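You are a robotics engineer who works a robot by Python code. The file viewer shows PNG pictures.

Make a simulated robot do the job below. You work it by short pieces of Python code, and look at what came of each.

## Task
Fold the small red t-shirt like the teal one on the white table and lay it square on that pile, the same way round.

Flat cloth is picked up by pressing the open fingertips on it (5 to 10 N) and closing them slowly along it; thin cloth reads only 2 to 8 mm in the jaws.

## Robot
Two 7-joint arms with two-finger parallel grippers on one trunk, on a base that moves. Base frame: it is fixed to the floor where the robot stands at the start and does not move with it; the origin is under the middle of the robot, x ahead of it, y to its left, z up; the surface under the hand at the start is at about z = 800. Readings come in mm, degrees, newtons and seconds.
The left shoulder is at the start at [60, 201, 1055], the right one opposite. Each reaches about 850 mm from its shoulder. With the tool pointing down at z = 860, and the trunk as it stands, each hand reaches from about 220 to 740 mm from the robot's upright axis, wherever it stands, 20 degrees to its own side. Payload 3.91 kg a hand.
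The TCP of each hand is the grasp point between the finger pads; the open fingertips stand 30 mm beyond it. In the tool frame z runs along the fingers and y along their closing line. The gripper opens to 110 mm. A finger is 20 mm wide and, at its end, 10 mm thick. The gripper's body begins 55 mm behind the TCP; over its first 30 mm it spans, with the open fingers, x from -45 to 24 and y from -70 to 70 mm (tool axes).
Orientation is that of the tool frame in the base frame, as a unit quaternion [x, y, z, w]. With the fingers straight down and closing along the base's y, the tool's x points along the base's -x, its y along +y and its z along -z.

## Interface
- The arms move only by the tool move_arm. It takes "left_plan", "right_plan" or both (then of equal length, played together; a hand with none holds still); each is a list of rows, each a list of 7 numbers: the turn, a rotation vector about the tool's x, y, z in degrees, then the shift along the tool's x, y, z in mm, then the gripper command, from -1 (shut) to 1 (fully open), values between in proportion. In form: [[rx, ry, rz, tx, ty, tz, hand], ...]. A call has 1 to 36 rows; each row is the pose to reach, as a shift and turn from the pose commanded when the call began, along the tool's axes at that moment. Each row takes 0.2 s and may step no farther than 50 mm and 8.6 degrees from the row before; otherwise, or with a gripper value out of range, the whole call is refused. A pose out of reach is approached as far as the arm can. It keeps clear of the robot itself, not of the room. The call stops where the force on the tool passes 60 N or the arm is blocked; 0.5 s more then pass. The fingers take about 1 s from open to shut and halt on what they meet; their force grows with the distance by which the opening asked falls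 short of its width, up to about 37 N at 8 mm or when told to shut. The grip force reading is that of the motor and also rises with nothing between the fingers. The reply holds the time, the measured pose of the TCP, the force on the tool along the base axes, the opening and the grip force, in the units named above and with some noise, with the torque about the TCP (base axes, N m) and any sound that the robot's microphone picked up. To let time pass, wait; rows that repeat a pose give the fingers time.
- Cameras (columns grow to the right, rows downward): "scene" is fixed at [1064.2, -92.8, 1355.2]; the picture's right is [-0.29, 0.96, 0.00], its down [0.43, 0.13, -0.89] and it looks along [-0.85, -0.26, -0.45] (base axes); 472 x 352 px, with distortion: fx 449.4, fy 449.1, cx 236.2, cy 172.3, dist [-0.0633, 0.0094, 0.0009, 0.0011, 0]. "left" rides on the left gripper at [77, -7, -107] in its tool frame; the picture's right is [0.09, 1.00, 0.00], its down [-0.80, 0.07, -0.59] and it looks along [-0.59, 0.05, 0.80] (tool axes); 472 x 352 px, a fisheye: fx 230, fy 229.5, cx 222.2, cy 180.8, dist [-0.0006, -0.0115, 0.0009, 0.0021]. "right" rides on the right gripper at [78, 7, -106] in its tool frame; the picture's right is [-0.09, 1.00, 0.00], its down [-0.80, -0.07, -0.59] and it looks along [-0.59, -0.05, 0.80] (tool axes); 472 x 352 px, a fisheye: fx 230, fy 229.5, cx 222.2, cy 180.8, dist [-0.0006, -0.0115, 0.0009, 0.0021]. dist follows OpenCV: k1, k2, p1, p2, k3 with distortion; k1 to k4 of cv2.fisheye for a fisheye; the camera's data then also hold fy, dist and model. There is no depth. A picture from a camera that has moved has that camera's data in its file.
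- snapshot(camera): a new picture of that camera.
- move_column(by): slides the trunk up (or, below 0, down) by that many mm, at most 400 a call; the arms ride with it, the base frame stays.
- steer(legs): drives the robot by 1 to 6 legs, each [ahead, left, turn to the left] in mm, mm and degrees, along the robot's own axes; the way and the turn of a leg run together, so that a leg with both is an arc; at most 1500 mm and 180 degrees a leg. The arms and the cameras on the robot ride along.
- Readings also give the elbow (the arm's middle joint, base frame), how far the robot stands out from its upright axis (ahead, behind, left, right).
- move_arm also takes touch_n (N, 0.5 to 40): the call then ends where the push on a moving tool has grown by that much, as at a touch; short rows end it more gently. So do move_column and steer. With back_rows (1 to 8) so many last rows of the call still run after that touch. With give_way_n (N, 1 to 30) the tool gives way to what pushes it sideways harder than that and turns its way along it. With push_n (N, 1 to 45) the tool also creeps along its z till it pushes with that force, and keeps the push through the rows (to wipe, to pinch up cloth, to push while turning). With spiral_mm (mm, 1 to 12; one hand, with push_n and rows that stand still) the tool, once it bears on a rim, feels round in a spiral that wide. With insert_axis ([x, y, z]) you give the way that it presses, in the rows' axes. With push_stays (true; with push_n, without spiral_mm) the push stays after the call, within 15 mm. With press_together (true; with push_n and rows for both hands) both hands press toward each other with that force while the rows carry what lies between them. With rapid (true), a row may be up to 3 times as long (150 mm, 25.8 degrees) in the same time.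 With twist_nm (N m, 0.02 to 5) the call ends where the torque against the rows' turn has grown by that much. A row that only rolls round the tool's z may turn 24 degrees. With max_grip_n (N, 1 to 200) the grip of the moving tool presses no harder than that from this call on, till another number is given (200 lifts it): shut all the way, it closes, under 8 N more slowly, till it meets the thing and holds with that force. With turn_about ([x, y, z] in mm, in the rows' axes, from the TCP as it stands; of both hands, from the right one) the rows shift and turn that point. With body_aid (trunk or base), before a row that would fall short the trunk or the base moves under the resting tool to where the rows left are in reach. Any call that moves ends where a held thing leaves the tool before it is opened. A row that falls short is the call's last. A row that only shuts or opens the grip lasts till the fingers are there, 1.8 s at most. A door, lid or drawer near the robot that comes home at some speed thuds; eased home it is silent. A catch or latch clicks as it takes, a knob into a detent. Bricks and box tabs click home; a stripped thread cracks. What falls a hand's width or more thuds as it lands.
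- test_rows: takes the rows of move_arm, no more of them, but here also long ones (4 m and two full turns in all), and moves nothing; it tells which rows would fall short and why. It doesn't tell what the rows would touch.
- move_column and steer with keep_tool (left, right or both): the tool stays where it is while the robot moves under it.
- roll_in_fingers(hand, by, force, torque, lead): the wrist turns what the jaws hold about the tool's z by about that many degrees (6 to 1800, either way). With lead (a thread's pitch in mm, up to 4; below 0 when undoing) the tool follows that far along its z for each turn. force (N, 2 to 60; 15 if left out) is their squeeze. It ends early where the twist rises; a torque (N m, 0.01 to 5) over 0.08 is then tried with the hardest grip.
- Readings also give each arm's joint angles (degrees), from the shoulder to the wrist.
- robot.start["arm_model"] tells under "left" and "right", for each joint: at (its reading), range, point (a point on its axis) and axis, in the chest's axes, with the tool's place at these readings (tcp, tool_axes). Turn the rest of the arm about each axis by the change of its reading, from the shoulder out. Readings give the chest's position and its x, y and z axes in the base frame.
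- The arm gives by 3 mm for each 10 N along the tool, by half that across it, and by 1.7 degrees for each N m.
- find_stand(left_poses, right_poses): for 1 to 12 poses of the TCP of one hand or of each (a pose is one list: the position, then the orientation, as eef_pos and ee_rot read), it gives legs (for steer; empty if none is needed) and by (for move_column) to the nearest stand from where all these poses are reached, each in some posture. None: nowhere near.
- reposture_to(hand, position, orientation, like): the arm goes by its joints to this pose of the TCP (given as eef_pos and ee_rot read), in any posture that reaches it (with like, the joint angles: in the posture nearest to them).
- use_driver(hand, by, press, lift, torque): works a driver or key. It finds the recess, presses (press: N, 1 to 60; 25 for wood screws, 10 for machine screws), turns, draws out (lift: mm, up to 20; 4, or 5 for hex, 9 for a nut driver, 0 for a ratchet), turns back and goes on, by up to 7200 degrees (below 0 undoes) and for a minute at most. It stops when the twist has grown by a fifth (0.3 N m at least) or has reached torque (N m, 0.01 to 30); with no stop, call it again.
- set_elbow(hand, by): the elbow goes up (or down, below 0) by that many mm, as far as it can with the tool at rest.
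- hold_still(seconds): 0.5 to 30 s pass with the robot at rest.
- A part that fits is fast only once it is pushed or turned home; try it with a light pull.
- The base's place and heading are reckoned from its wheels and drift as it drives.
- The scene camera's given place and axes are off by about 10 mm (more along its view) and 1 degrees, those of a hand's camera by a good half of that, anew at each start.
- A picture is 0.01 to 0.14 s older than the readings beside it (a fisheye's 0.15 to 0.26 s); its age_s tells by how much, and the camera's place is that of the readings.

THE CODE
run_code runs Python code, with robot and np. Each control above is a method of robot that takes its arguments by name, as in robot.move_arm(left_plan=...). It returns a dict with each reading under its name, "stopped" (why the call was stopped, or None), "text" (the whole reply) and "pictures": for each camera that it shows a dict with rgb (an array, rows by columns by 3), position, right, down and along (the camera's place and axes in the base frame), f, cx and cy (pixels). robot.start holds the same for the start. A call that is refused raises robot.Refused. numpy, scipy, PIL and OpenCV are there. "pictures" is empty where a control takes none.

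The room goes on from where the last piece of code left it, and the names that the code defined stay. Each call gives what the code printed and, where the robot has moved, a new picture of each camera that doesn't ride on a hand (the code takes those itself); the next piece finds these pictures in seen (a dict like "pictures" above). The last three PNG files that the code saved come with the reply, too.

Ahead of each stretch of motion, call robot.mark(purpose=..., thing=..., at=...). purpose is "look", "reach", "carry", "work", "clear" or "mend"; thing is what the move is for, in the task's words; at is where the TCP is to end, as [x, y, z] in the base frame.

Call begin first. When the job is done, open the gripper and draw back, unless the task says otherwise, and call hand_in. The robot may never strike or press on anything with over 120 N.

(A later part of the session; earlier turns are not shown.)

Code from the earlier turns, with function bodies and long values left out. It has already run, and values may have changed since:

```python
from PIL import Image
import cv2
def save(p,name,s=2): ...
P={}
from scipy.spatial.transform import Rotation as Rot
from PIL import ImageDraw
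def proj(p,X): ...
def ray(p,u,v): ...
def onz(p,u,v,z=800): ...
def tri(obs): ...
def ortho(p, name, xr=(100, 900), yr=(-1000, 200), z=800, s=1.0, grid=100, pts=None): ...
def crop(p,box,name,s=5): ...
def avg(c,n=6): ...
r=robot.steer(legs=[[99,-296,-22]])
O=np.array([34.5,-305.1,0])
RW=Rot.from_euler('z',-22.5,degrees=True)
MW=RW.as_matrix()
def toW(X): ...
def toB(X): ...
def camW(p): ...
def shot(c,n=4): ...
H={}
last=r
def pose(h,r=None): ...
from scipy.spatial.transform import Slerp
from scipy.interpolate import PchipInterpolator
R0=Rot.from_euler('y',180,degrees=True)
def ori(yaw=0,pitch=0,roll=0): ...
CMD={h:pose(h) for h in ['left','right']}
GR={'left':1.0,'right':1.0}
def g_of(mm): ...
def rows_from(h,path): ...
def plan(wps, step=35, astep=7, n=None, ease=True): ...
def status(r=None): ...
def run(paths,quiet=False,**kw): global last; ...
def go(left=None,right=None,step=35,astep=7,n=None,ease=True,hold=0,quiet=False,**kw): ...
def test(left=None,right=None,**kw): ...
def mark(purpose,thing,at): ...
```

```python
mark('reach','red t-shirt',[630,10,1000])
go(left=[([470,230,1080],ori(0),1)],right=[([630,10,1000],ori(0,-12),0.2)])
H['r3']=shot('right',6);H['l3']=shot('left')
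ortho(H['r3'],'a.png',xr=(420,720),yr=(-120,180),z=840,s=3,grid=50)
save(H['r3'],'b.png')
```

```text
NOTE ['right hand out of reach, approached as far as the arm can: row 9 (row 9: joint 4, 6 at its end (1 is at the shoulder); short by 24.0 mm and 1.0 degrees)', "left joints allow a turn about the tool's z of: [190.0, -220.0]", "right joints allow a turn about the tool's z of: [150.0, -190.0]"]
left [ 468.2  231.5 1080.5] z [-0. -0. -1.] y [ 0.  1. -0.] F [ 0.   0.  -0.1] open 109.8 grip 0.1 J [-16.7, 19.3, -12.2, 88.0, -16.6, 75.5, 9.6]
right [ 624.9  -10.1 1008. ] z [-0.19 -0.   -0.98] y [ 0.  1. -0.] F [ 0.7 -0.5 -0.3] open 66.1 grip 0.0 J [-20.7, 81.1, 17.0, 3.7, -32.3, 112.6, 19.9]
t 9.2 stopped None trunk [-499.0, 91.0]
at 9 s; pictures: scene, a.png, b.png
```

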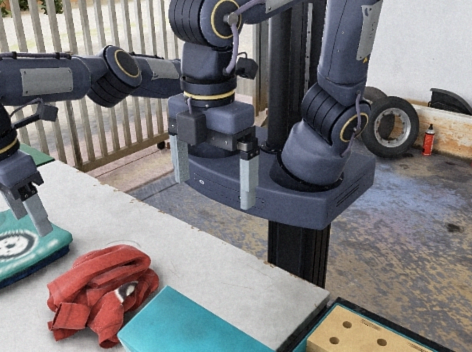

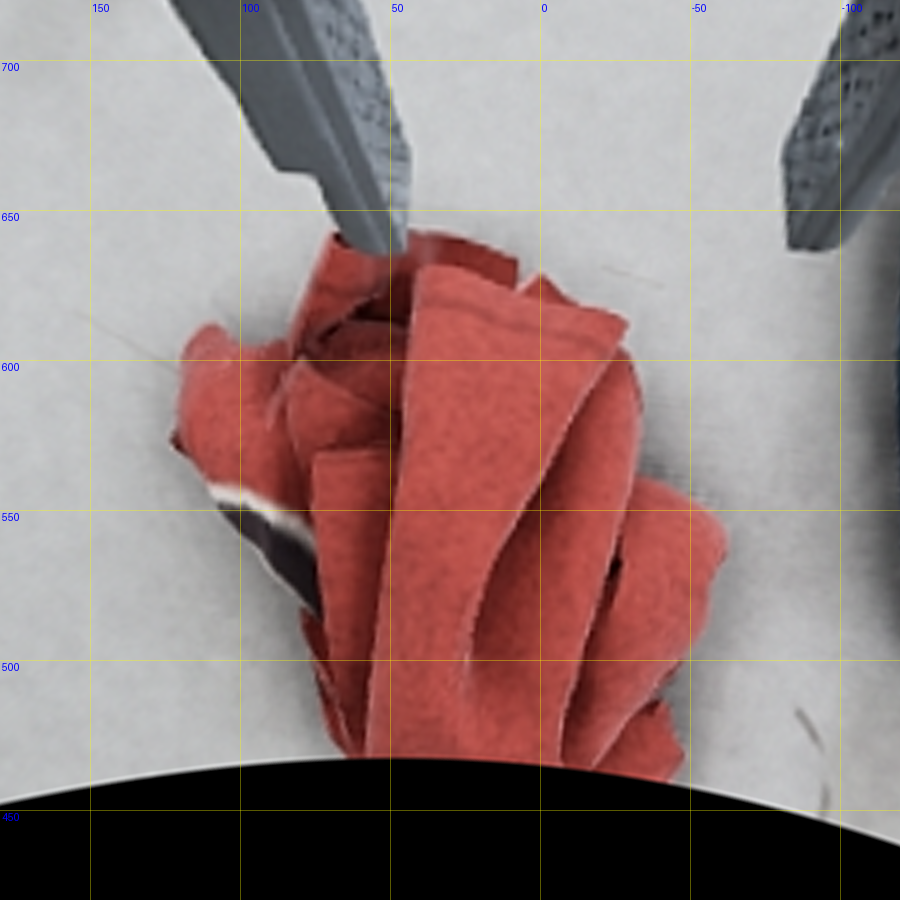

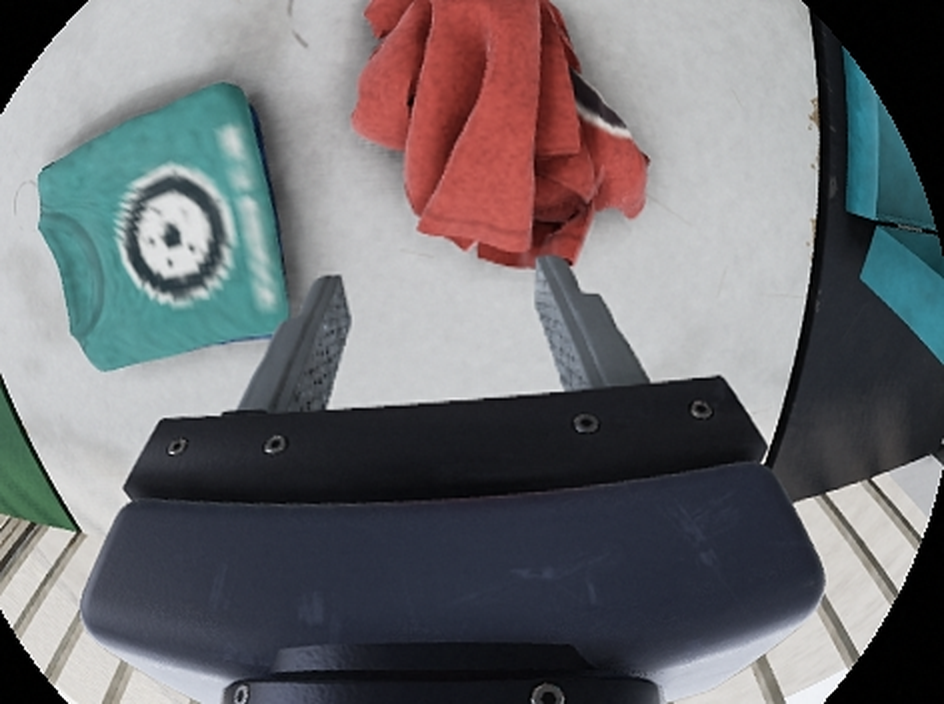

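```python
H['s3']=shot('scene',6)
def hp(p,xr,yr,z=800,s=1):
    a=np.asarray(ortho(p,None,xr=xr,yr=yr,z=z,s=s,grid=0)).astype(np.float32).mean(2)
    return a
ims=[]
for k in ['left1','right1','l2','r2','l3','r3']:
    I=ortho(H[k],None,xr=(250,950),yr=(-620,380),z=800,s=0.7,grid=0)
    a=np.asarray(I).astype(np.float32).mean(2); b=cv2.GaussianBlur(a,(0,0),6)
    ims.append(np.clip(128+(cv2.GaussianBlur(a,(0,0),0.7)-b)*9,0,255).astype(np.uint8))
Image.fromarray(np.vstack([np.hstack(ims[i:i+2]) for i in (0,2,4)])).save('a.png')
```

```text
at 9 s; pictures: a.png
```

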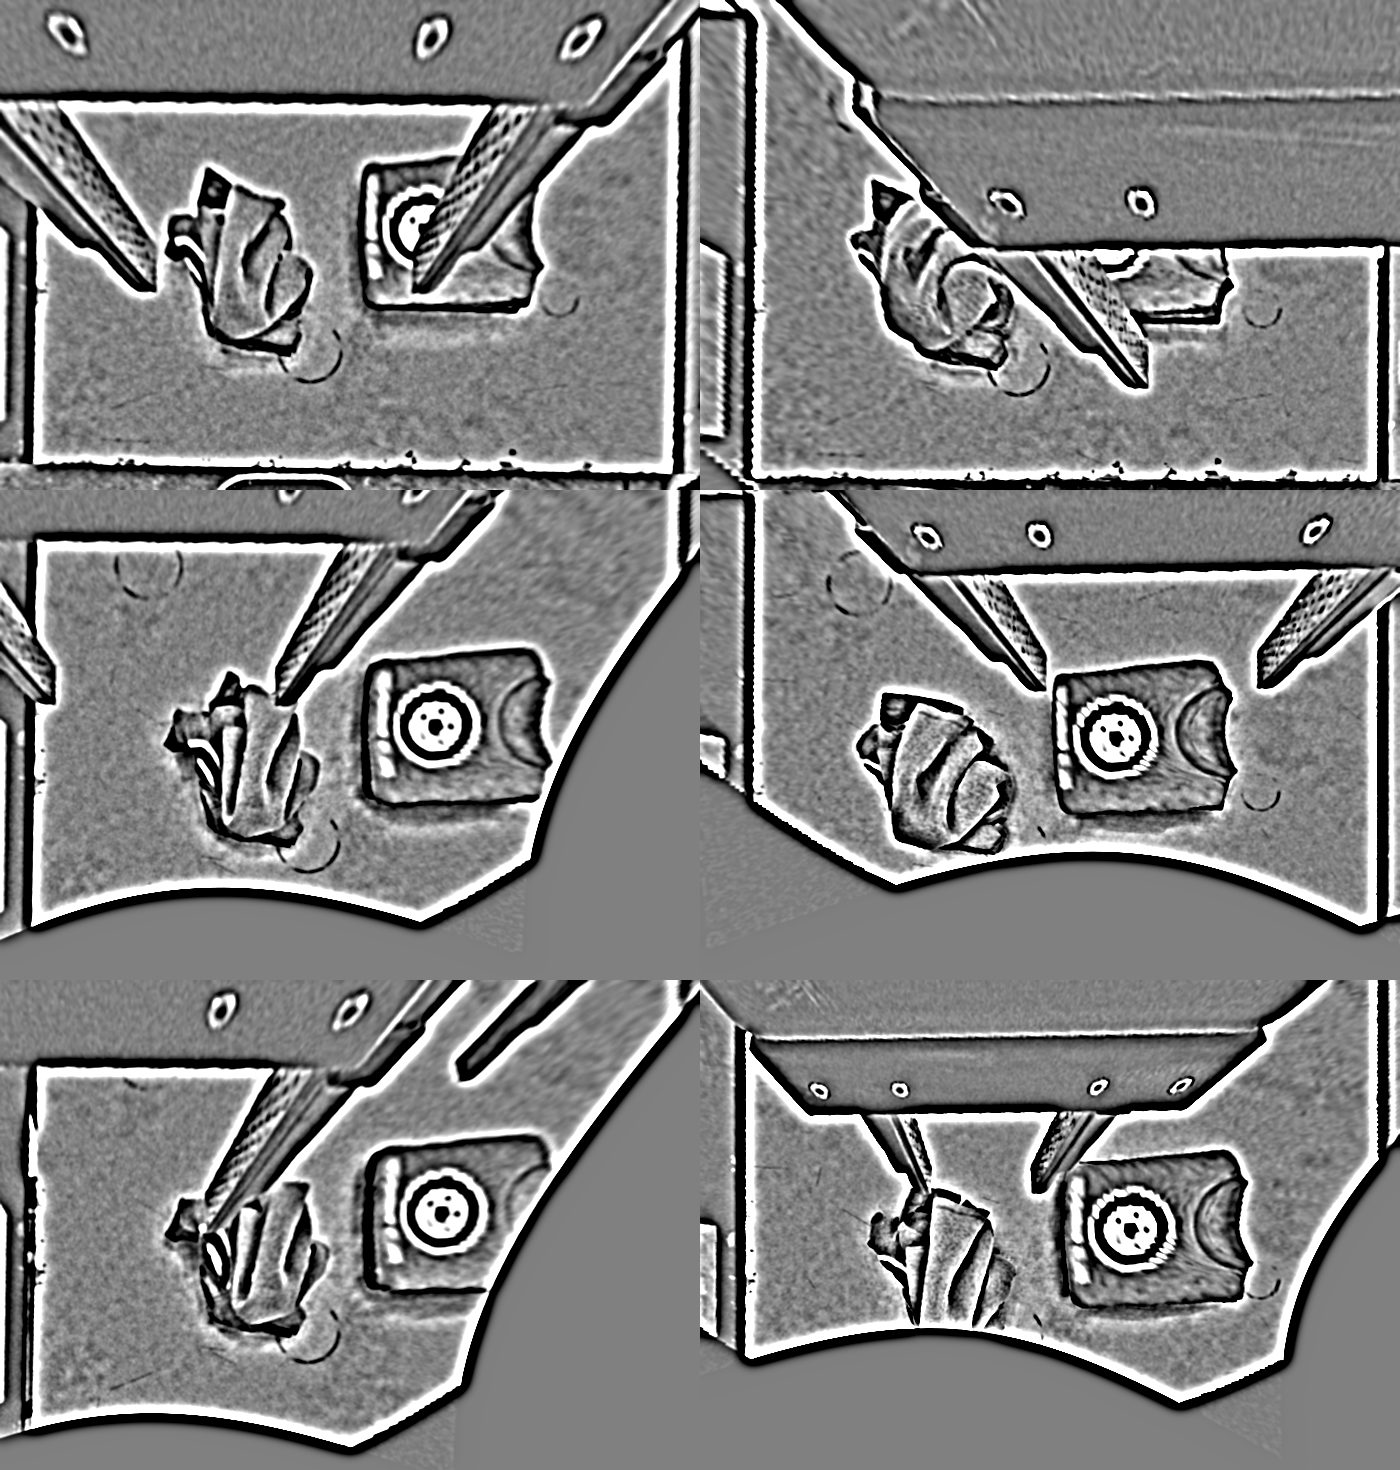

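```python
from scipy.optimize import least_squares
def mos(k,px,py):
    return proj(H[k],[950-(py%490)/0.7,380-(px%700)/0.7,800])
ob={'left1':dict(A=(312,381),B=(561,316),NL=(33,463),NR=(675,471),G=(513,452),F=(410,455)),
'right1':dict(A=(1019,395),B=(1263,327),NL=(752,479),NR=(1378,480),G=(1217,462),F=(1116,465)),
'l2':dict(A=(309,871),C=(147,599),P=(436,726)),'r2':dict(B=(1261,809),C=(859,615),P=(1116,737)),
'l3':dict(A=(309,1362),P=(442,1213)),'r3':dict(B=(1261,1297),P=(1131,1229))}
OBS=[(k,f,mos(k,*q)) for k in ob for f,q in ob[k].items()]
for f,q in dict(NL=(156,595),G=(757,566),F=(631,572),NR=(953,586),P=(677,322),A=(507,482)).items():
    OBS.append(('scene1',f,proj(H['scene1'],[950-q[1]/.9,500-q[0]/.9,800])))
def fix(p,c):
    q=dict(p); A=np.stack([p['right'],p['down'],p['along']],1)
    B=A@Rot.from_rotvec(c[:3],degrees=True).as_matrix()
    q['right'],q['down'],q['along']=B.T; q['position']=p['position']+A@c[3:6]; return q
FE=['A','B','C','NL','NR','G','F','P']
ci={'l':0,'r':1,'s':2}
def res(x):
    out=[]
    for k,f,uv in OBS:
        i=FE.index(f); X=[x[20+2*i],x[21+2*i],x[19] if f=='P' else x[18]]
        out+=list((proj(fix(H[k],x[6*ci[k[0]]:6*ci[k[0]]+6]),X)-uv)/0.7)
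    out+=list(x[:18]/np.array([.6]*3+[4]*3+[.6]*3+[4]*3+[1]*3+[12]*3))+[(x[18]-800)/10]
    return np.array(out)
x0=np.r_[np.zeros(18),800,840,[400,-60,490,-420,790,160,280,320,280,-580,300,-350,300,-200,600,-220]]
S=least_squares(res,x0); x=S.x
print(x[:18].reshape(3,6).round(2),x[18:20],x[20:].reshape(-1,2).round(0),np.abs(S.fun).max(),S.fun.std())
print(np.sqrt(np.diag(np.linalg.inv(S.jac.T@S.jac))).round(1))
```

```text
[[ 0.18  0.19 -0.13 -0.22 -1.8  -0.38]
 [-0.74  0.3   0.68 -1.35  3.74 -0.42]
 [ 0.27 -0.11  0.92 14.51  4.79 -9.28]] [794.43943238 827.94942112] [[ 403.  -65.]
 [ 500. -423.]
 [ 794.  171.]
 [ 283.  337.]
 [ 274. -589.]
 [ 302. -355.]
 [ 298. -207.]
 [ 598. -215.]] 1.240814036384784 0.45831129979848023
[0.4 0.2 0.2 3.2 3.1 2.8 0.4 0.2 0.2 3.2 3.1 2.8 0.3 0.3 0.3 6.5 5.4 6.1
 2.8 3.1 3.4 3.2 4.  3.4 4.1 3.7 3.7 4.5 4.2 3.7 3.8 3.3 3.6 3.3 3.5 3.2]
at 9 s; pictures: none, as the robot has not moved
```

```python
CAL={'left':x[0:6].copy(),'right':x[6:12].copy(),'scene':x[12:18].copy()}
RAW=dict(H)
nm={'l':'left','r':'right','s':'scene'}
H={k:fix(v,CAL[nm[k[0]]]) for k,v in RAW.items()}
def shot(c,n=4): return fix(camW(avg(c,n)),CAL[c])
def crop(p,box,name,s=5,gain=None):
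    a=p['rgb']
    im=Image.fromarray(a).crop(box); im=im.resize((im.width*s,im.height*s),Image.BICUBIC)
    if gain: 
        b=np.asarray(im).astype(np.float32); m=cv2.GaussianBlur(b,(0,0),4*s); im=Image.fromarray(np.clip(m+(b-m)*gain,0,255).astype(np.uint8))
    D=ImageDraw.Draw(im)
    for u in range((box[0]//20+1)*20,box[2],20): D.line([((u-box[0]+.5)*s,0),((u-box[0]+.5)*s,6)],fill=(0,0,255)); D.text(((u-box[0])*s-6,7),str(u),fill=(0,0,255))
    for v in range((box[1]//20+1)*20,box[3],20): D.line([(0,(v-box[1]+.5)*s),(6,(v-box[1]+.5)*s)],fill=(0,0,255)); D.text((8,(v-box[1])*s-3),str(v),fill=(0,0,255))
    if name: im.save(name)
    return im
crop(H['r3'],(165,0,335,145),'a.png',6,1.8)
crop(H['r2'],(315,0,425,135),'b.png',7,1.8)
crop(H['s3'],(35,235,170,352),'c.png',8,1.8)
```

```text
at 9 s; pictures: a.png, b.png, c.png
```

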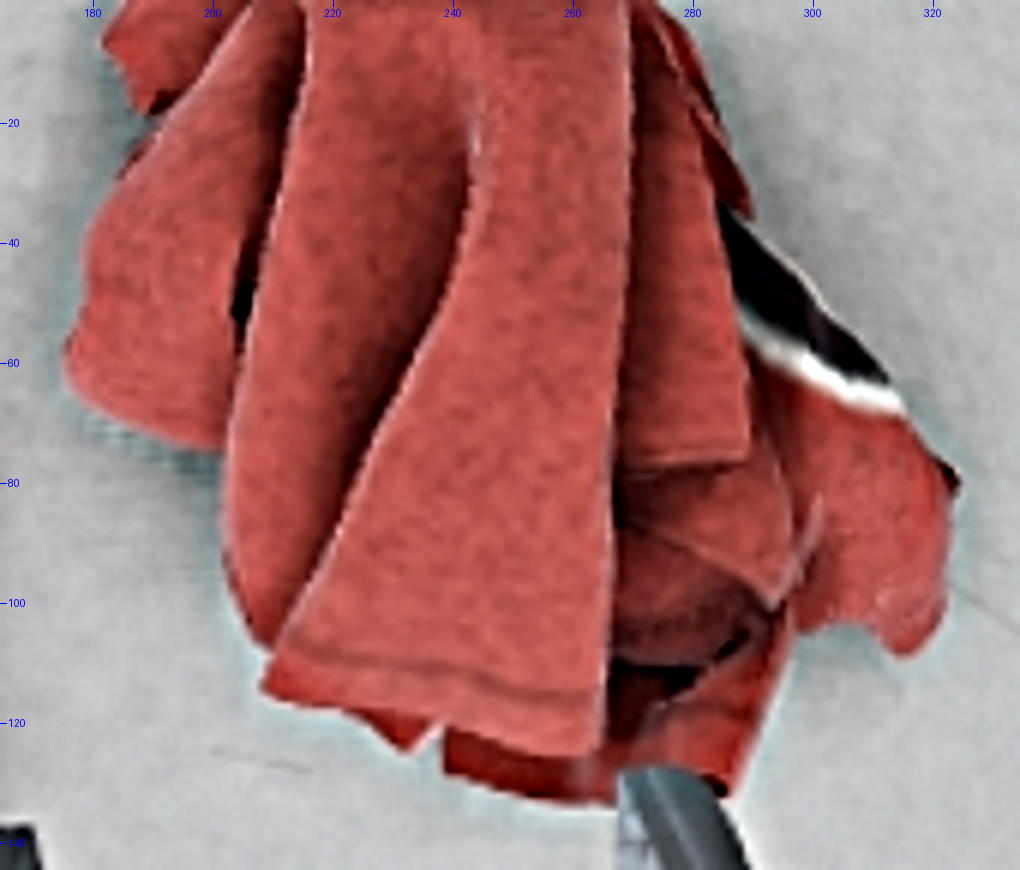

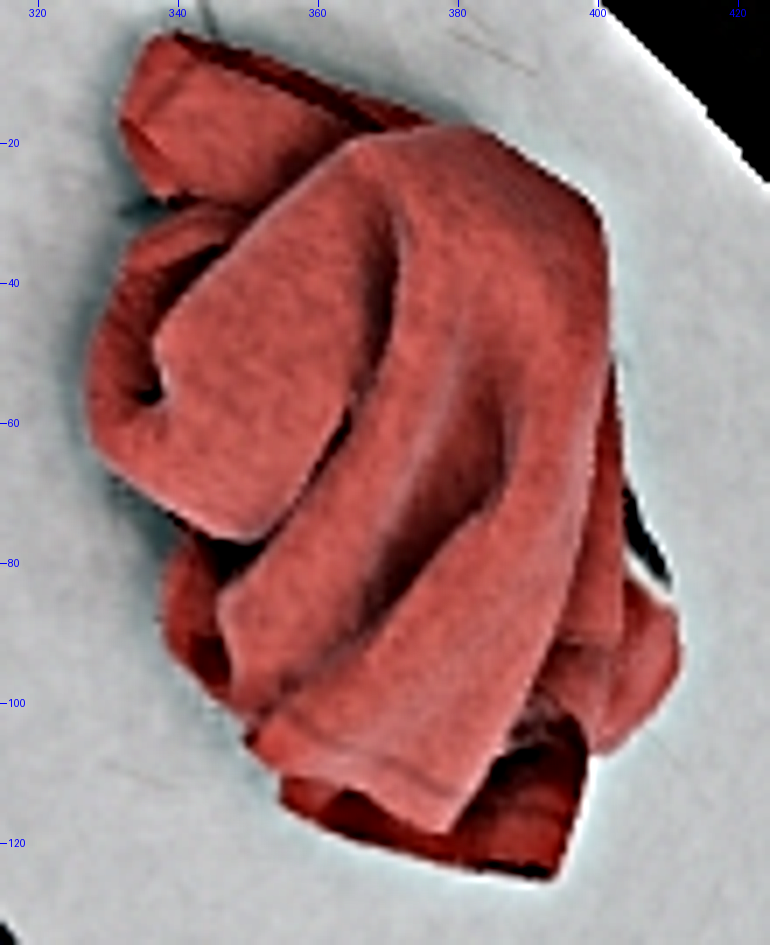

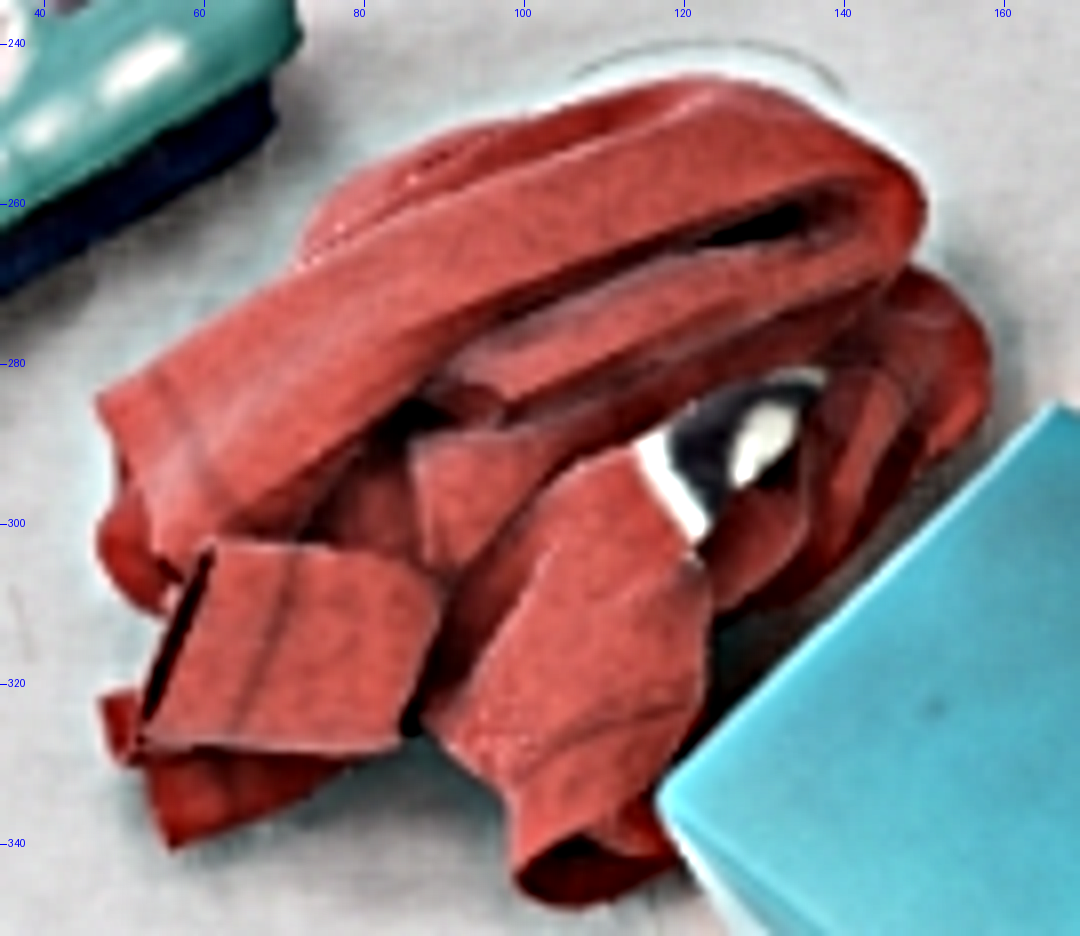

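```python
print('c1',tri([(H['r3'],208,114),(H['r2'],350,105),(H['s3'],46.5,284.5)]))
print('c2',tri([(H['r3'],264,124.5),(H['r2'],378,118),(H['s3'],56,304)]))
print('c2',tri([(H['r3'],264,124.5),(H['r2'],378,118)]))
print('sl',tri([(H['r3'],287,132),(H['r2'],394,125),(H['s3'],52,328)]))
print('sl2',tri([(H['r3'],238.5,128),(H['r2'],355,114),(H['s3'],47,322)]))
print('mid',tri([(H['r3'],289,76),(H['r2'],403,91),(H['s3'],97,288)]))
crop(H['l2'],(130,60,260,200),'a.png',6,1.8)
crop(H['l3'],(80,60,220,220),'b.png',6,1.8)
```

```text
c1 (array([618.75021707, -28.73121436, 841.78505757]), [0.1, 1.8, 1.8])
c2 (array([638.10394769,  37.47648741, 849.23186822]), [2.7, 1.4, 2.2])
c2 (array([639.02073745,  40.48991392, 843.54046961]), [0.9, 0.9])
sl (array([656.85865867,  75.00237711, 845.38472929]), [8.2, 10.2, 13.1])
sl2 (array([650.35580501,   9.95320085, 802.97391039]), [0.6, 1.3, 1.3])
mid (array([577.89368676,  71.00591612, 863.86031565]), [1.5, 3.3, 4.0])
at 9 s; pictures: a.png, b.png
```

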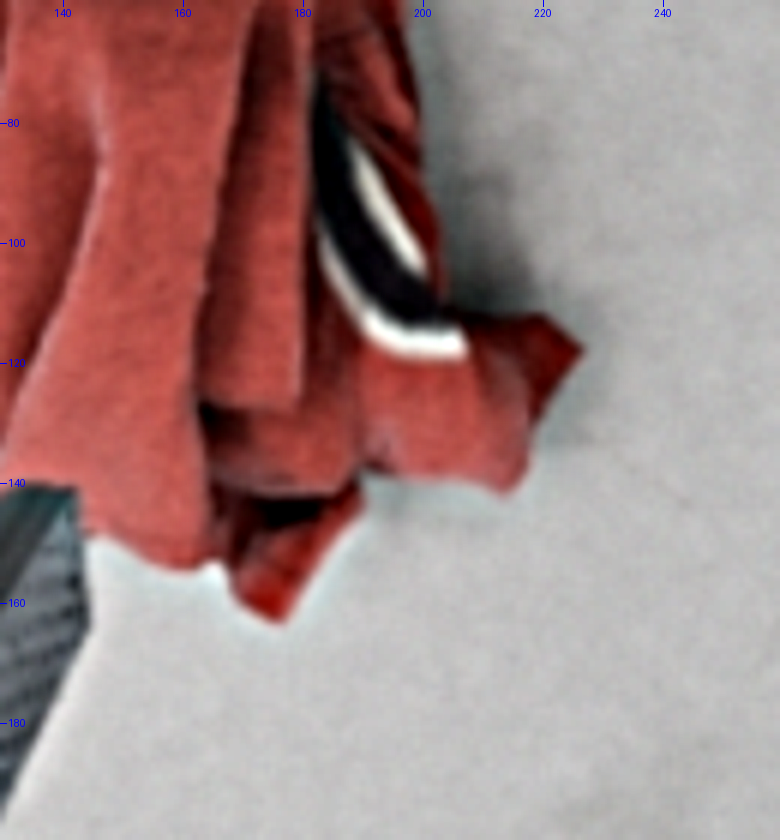

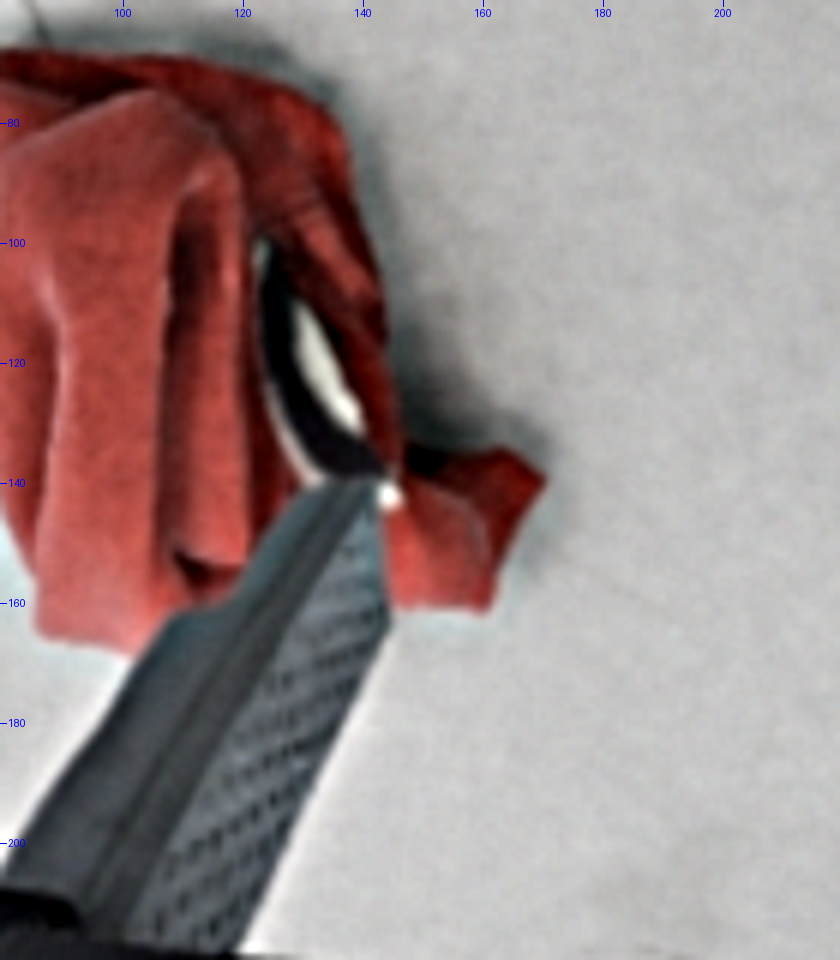

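```python
test(right=[([609,-15,920],ori(-15),g_of(60)),([609,-15,853],ori(-15),g_of(60))])
mark('reach','red t-shirt hem',[609,-15,853])
go(right=[([609,-15,915],ori(-15),g_of(60)),([609,-15,853],ori(-15),g_of(60))],step=25,hold=1)
p=shot('right',2); save(p,'a.png')
```

```text
6 rows; every row is in reach
NOTE ["right joints allow a turn about the tool's z of: [150.0, -230.0]"]
left [ 468.1  231.3 1080.7] z [-0. -0. -1.] y [ 0.  1. -0.] F [ 0.1 -0.1 -0.1] open 109.8 grip 0.0 J [-16.7, 19.3, -12.2, 88.1, -16.6, 75.5, 9.6]
right [607.9 -15.  852.9] z [-0.  0. -1.] y [0.26 0.97 0.  ] F [ 0.3 -0.2  1. ] open 60.0 grip 0.1 J [-11.4, 70.3, 14.5, 55.1, -36.0, 66.4, 49.8]
t 11.4 stopped None trunk [-499.0, 91.0]
at 12 s; pictures: scene, a.png
```

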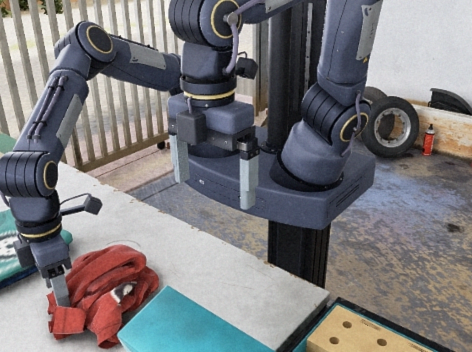

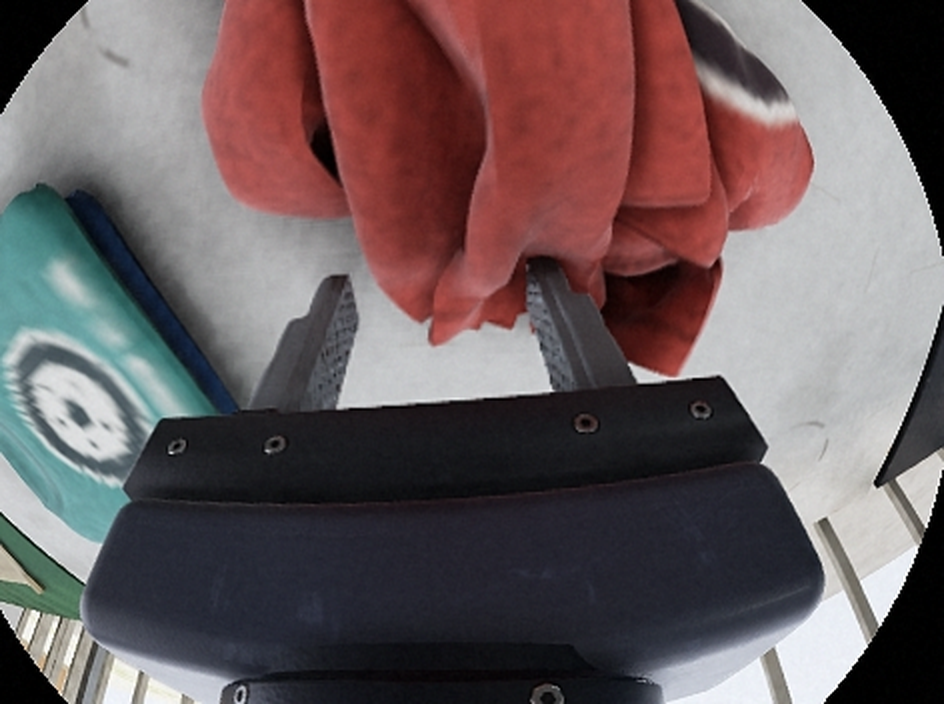

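```python
def grip(left=None,right=None,n=5,quiet=False,**kw):
    pl={}
    for h,g in (('left',left),('right',right)):
        if g is None: continue
        pl[h]=[(CMD[h][0],CMD[h][1],GR[h]+(g-GR[h])*(i+1)/n) for i in range(n)]
    return run(pl,quiet,**kw)
mark('reach','red t-shirt hem',[609,-15,853])
grip(right=-1,n=4)
p=shot('right',2); save(p,'a.png')
test(right=[([580,-15,1000],ori(-5,10),-1),([480,-30,1310],ori(20,60),-1)])
```

```text
NOTE ["right joints allow a turn about the tool's z of: [150.0, -230.0]"]
left [ 468.2  231.3 1080.6] z [-0. -0. -1.] y [ 0.  1. -0.] F [0.2 0.1 0. ] open 109.8 grip 0.0 J [-16.7, 19.4, -12.2, 88.0, -16.6, 75.5, 9.6]
right [608.2 -14.9 853.1] z [-0.    0.01 -1.  ] y [0.26 0.97 0.01] F [ 0.2 -0.1  0.5] open 7.2 grip 9.4 J [-11.3, 70.3, 14.6, 55.2, -35.9, 66.3, 49.8]
t 18.8 stopped None trunk [-499.0, 91.0]
15 rows; every row is in reach
at 19 s; pictures: scene, a.png
```

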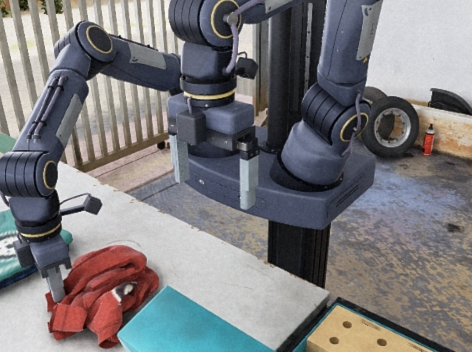

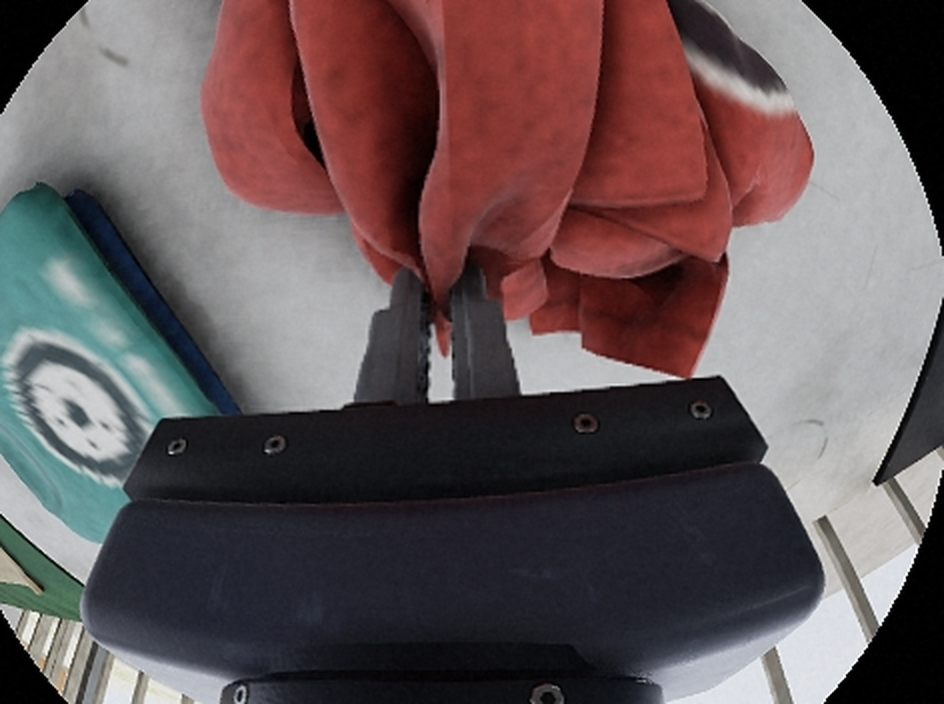

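```python
mark('work','red t-shirt: lift to let it hang out',[480,-30,1310])
go(right=[([580,-10,1000],ori(-5,10),-1),([480,-30,1310],ori(20,60),-1)],step=25,hold=2)
H['s4']=shot('scene');H['r4']=shot('right');H['l4']=shot('left')
save(H['s4'],'a.png');save(H['r4'],'b.png');save(H['l4'],'c.png')
```

```text
NOTE ["right joints allow a turn about the tool's z of: [130.0, -210.0]"]
left [ 468.6  231.  1080.6] z [-0.  0. -1.] y [0. 1. 0.] F [ 0.1  0.  -0.3] open 109.8 grip 0.0 J [-16.6, 19.6, -12.2, 87.7, -16.5, 75.6, 9.5]
right [ 479.7  -32.3 1310.1] z [ 0.81  0.3  -0.5 ] y [-0.35  0.94  0.  ] F [-0.3 -0.4  1.6] open 7.2 grip 9.3 J [-18.6, 5.0, 25.1, 92.0, -46.3, 43.7, 34.7]
t 23.7 stopped None trunk [-499.0, 91.0]
at 25 s; pictures: scene, a.png, b.png, c.png
```

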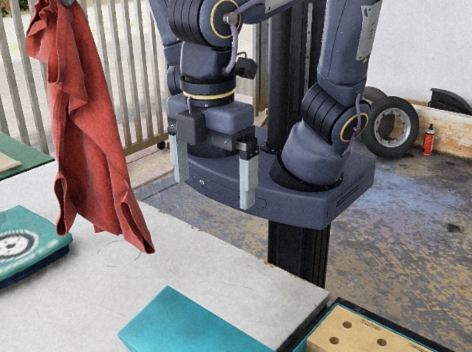

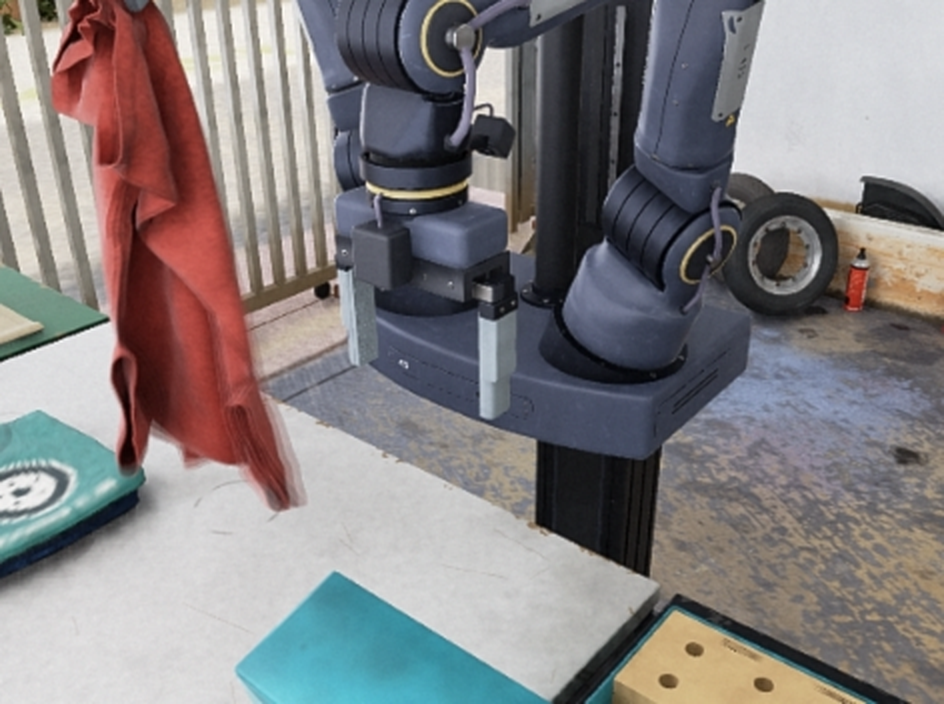

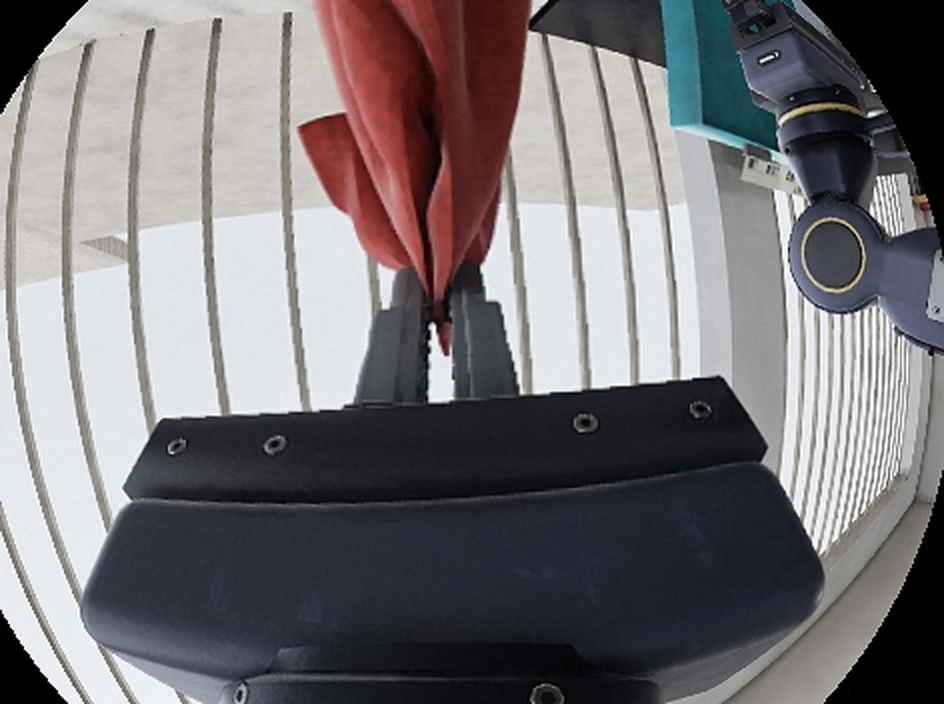

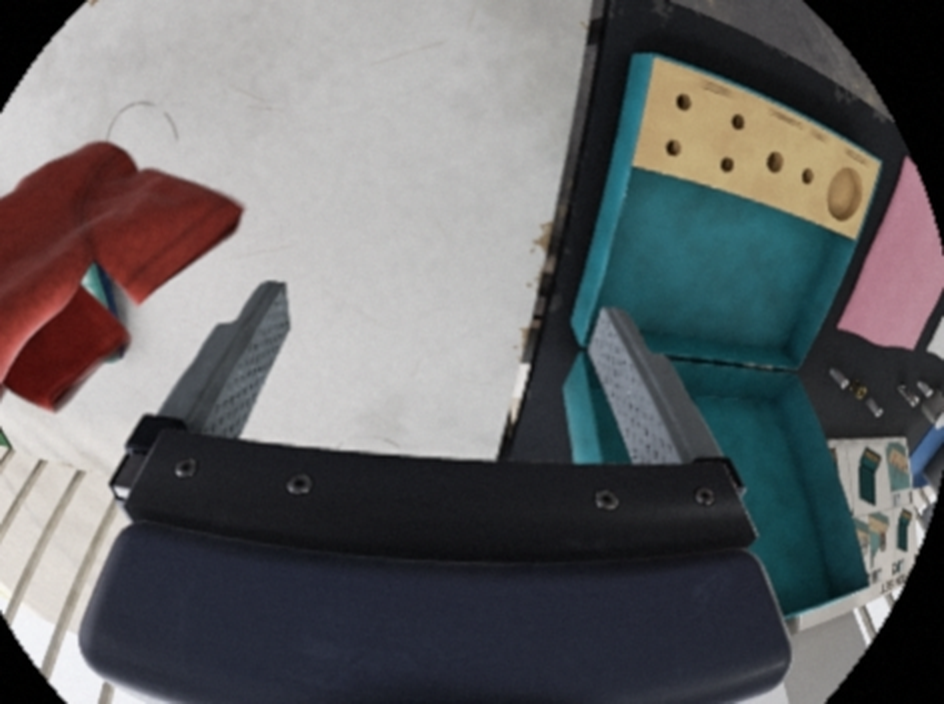

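```python
last=robot.hold_still(seconds=2)
H['s4']=shot('scene',3);H['r4']=shot('right',3);H['l4']=shot('left',3)
crop(H['s4'],(10,0,170,270),'a.png',5,1.8)
crop(H['l4'],(0,50,140,220),'b.png',5,1.8)
crop(H['r4'],(130,0,290,190),'c.png',5,1.8)
```

```text
at 28 s; pictures: scene, a.png, b.png, c.png
```

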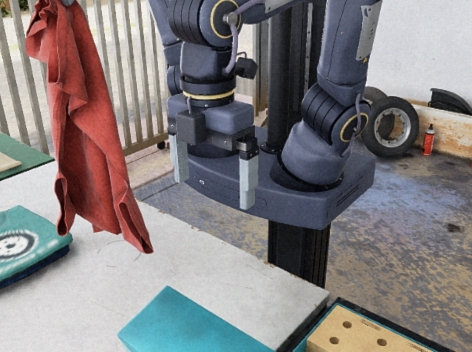

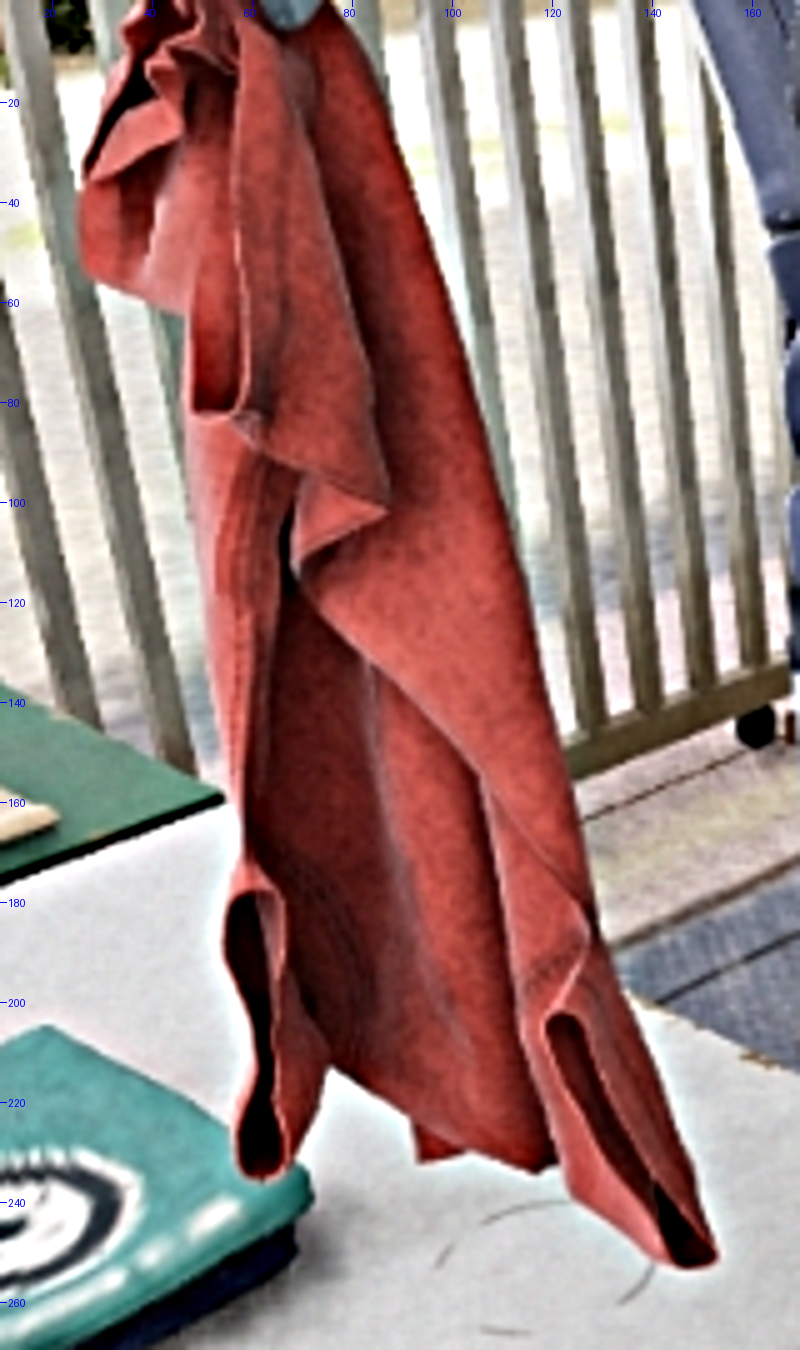

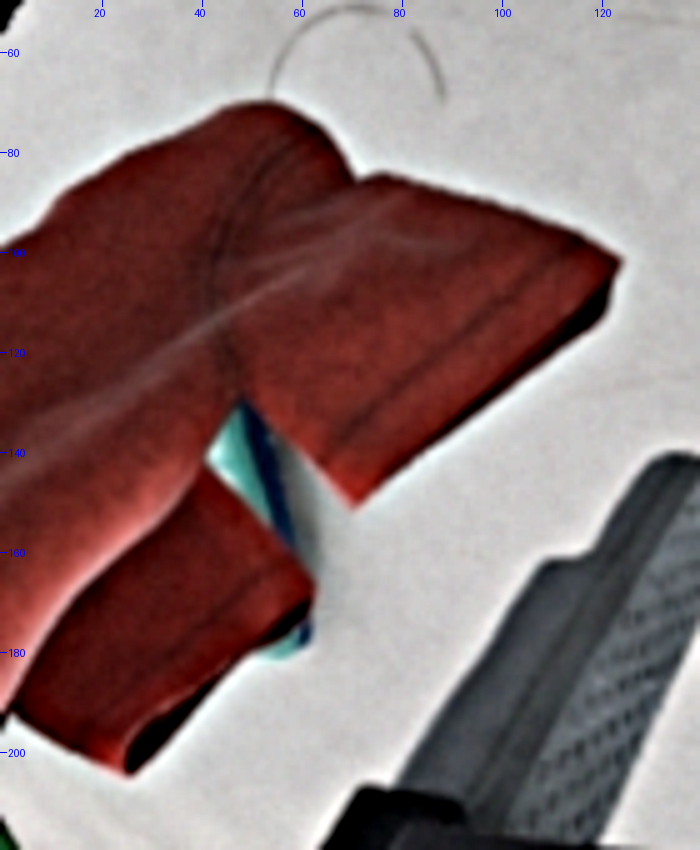

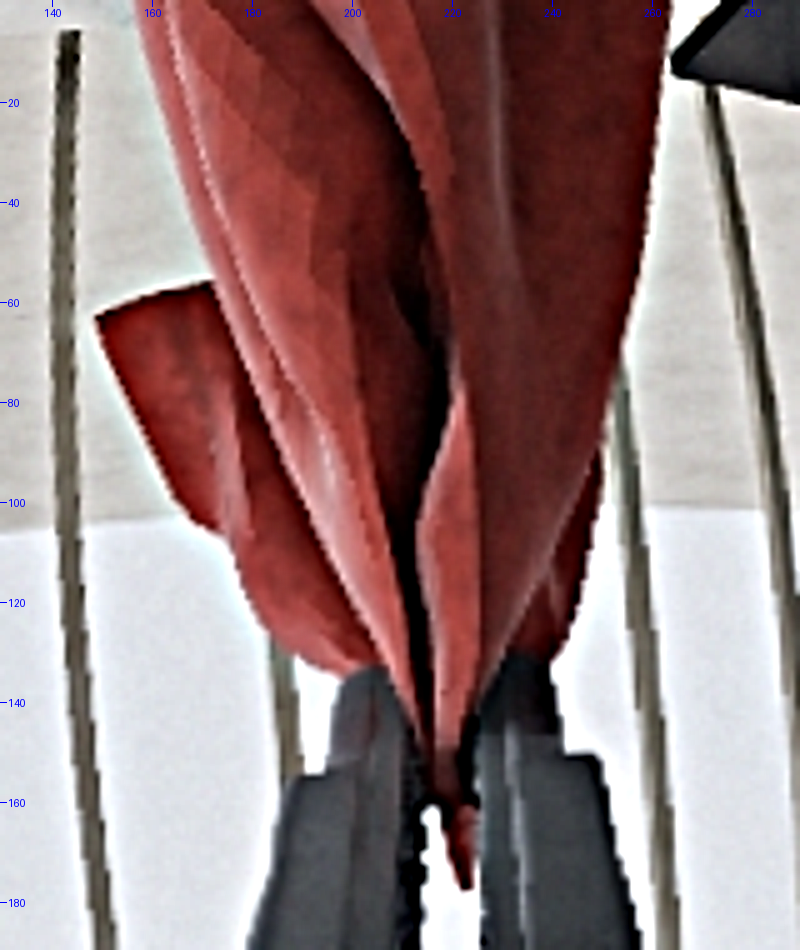

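```python
s4,l4=H['s4'],H['l4']
print('near sl top',tri([(s4,151,251),(l4,123,103)]))
print('near sl under',tri([(s4,122,202),(l4,71,151)]))
print('far sl top',tri([(s4,62,235),(l4,62,168)]))
print('far sl under',tri([(s4,61,177),(l4,26,204)]))
print('near armpit',tri([(s4,127,185),(l4,48,129)]))
for uv in [(117,233),(93,232),(75,212)]:
    d=ray(s4,*uv); print(uv,[(s4['position']+d*t).round() for t in (820,860,900)])
print('hem pts')
for uv in [(26,52),(52,82),(87,102)]:
    d=ray(s4,*uv); print(uv,[(s4['position']+d*t).round() for t in (650,680,710)])
print('lid',tri([(s4,167,286),(H['left1'],389,294)]))
print('lid hinge',tri([(l4,291,173),(H['left1'],364,198)]),'box front',tri([(l4,318,27),(H['left1'],396,100)]))
print('lid far', onz(s4,117,335,1060))
```

```text
near sl top (array([483.4625532 ,  95.58415918, 892.18128203]), [0.0, 0.0])
near sl under (array([506.35765254,  64.98945531, 989.78828042]), [0.9, 0.9])
far sl top (array([577.49029299, -18.0873987 , 926.60222408]), [0.7, 0.7])
far sl under (array([ 561.4983063 ,   -9.62982356, 1032.57750471]), [1.1, 1.1])
near armpit (array([475.42659942,  43.12642152, 998.80967581]), [1.3, 1.3])
(117, 233) [array([500.,  27., 909.]), array([482.,  -1., 887.]), array([464., -30., 866.])]
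(93, 232) [array([532.,   2., 917.]), array([515., -27., 896.]), array([499., -57., 875.])]
(75, 212) [array([542., -27., 952.]), array([526., -58., 932.]), array([510., -89., 913.])]
hem pts
(26, 52) [array([ 594.,   30., 1242.]), array([ 582.,    3., 1237.]), array([ 569.,  -23., 1231.])]
(52, 82) [array([ 576.,   49., 1201.]), array([ 563.,   23., 1194.]), array([ 549.,   -3., 1186.])]
(87, 102) [array([ 545.,   76., 1170.]), array([ 530.,   51., 1161.]), array([ 515.,   27., 1153.])]
lid (array([ 685.23482299,  369.27908567, 1100.2478736 ]), [6.3, 6.3])
lid hinge (array([623.69635645, 379.84703121, 830.53770958]), [3.5, 3.5]) box front (array([346.16939872, 379.39909548, 800.13590511]), [1.2, 1.2])
lid far [ 721.79089779  349.55746815 1060.        ]
at 28 s; pictures: none, as the robot has not moved
```

```python
def ori2(yaw=0,pitch=0,roll=0):
    return Rot.from_euler('y',-pitch,degrees=True)*Rot.from_euler('x',roll,degrees=True)*Rot.from_euler('z',yaw,degrees=True)*R0
print(ori2(0,0,20).apply([0,0,1]))
Rw=[([440,0,1285],ori2(75,30,12),-1),([390,45,1265],ori2(160,15,8),-1)]
Lw=[([430,280,1100],ori(-15),1),([400,300,1110],ori(-30),1)]
test(left=Lw,right=Rw)
Rw2=Rw+[([390,55,1200],ori2(162,12,6),-1),([480,55,1080],ori2(165,12,6),-1),([620,55,940],ori2(170,15,6),-1),([710,55,860],ori2(170,20,8),-1)]
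test(right=Rw2)
```

```text
[ 1.22464680e-16  3.42020143e-01 -9.39692621e-01]
22 rows; every row is in reach
38 rows; every row is in reach
at 28 s; pictures: scene
```

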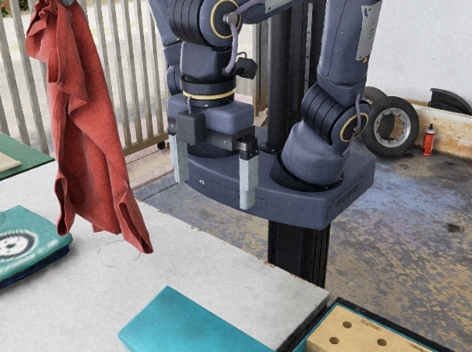

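```python
mark('carry','red t-shirt: turn it to lay it out print down',[390,45,1265])
go(left=Lw,right=Rw,astep=6,hold=3)
H['s5']=shot('scene',1);H['l5']=shot('left',1)
save(H['s5'],'a.png');save(H['l5'],'b.png')
```

```text
NOTE ["left joints allow a turn about the tool's z of: [140.0, -200.0]", "right joints allow a turn about the tool's z of: [290.0, -80.0]"]
left [ 398.6  301.4 1110.4] z [-0.   -0.01 -1.  ] y [ 0.5   0.87 -0.01] F [ 0.1 -0.1 -0.2] open 109.8 grip 0.0 J [-10.1, 5.1, -11.7, 95.5, -19.1, 79.5, -27.5]
right [ 388.9   42.7 1265.6] z [ 0.25  0.14 -0.96] y [-0.29 -0.93 -0.22] F [-0.1 -0.   0. ] open 6.8 grip 8.3 J [-21.9, 27.0, 47.0, 69.1, -37.7, 95.3, -100.1]
t 35.1 stopped None trunk [-499.0, 91.0]
at 35 s; pictures: scene, a.png, b.png
```

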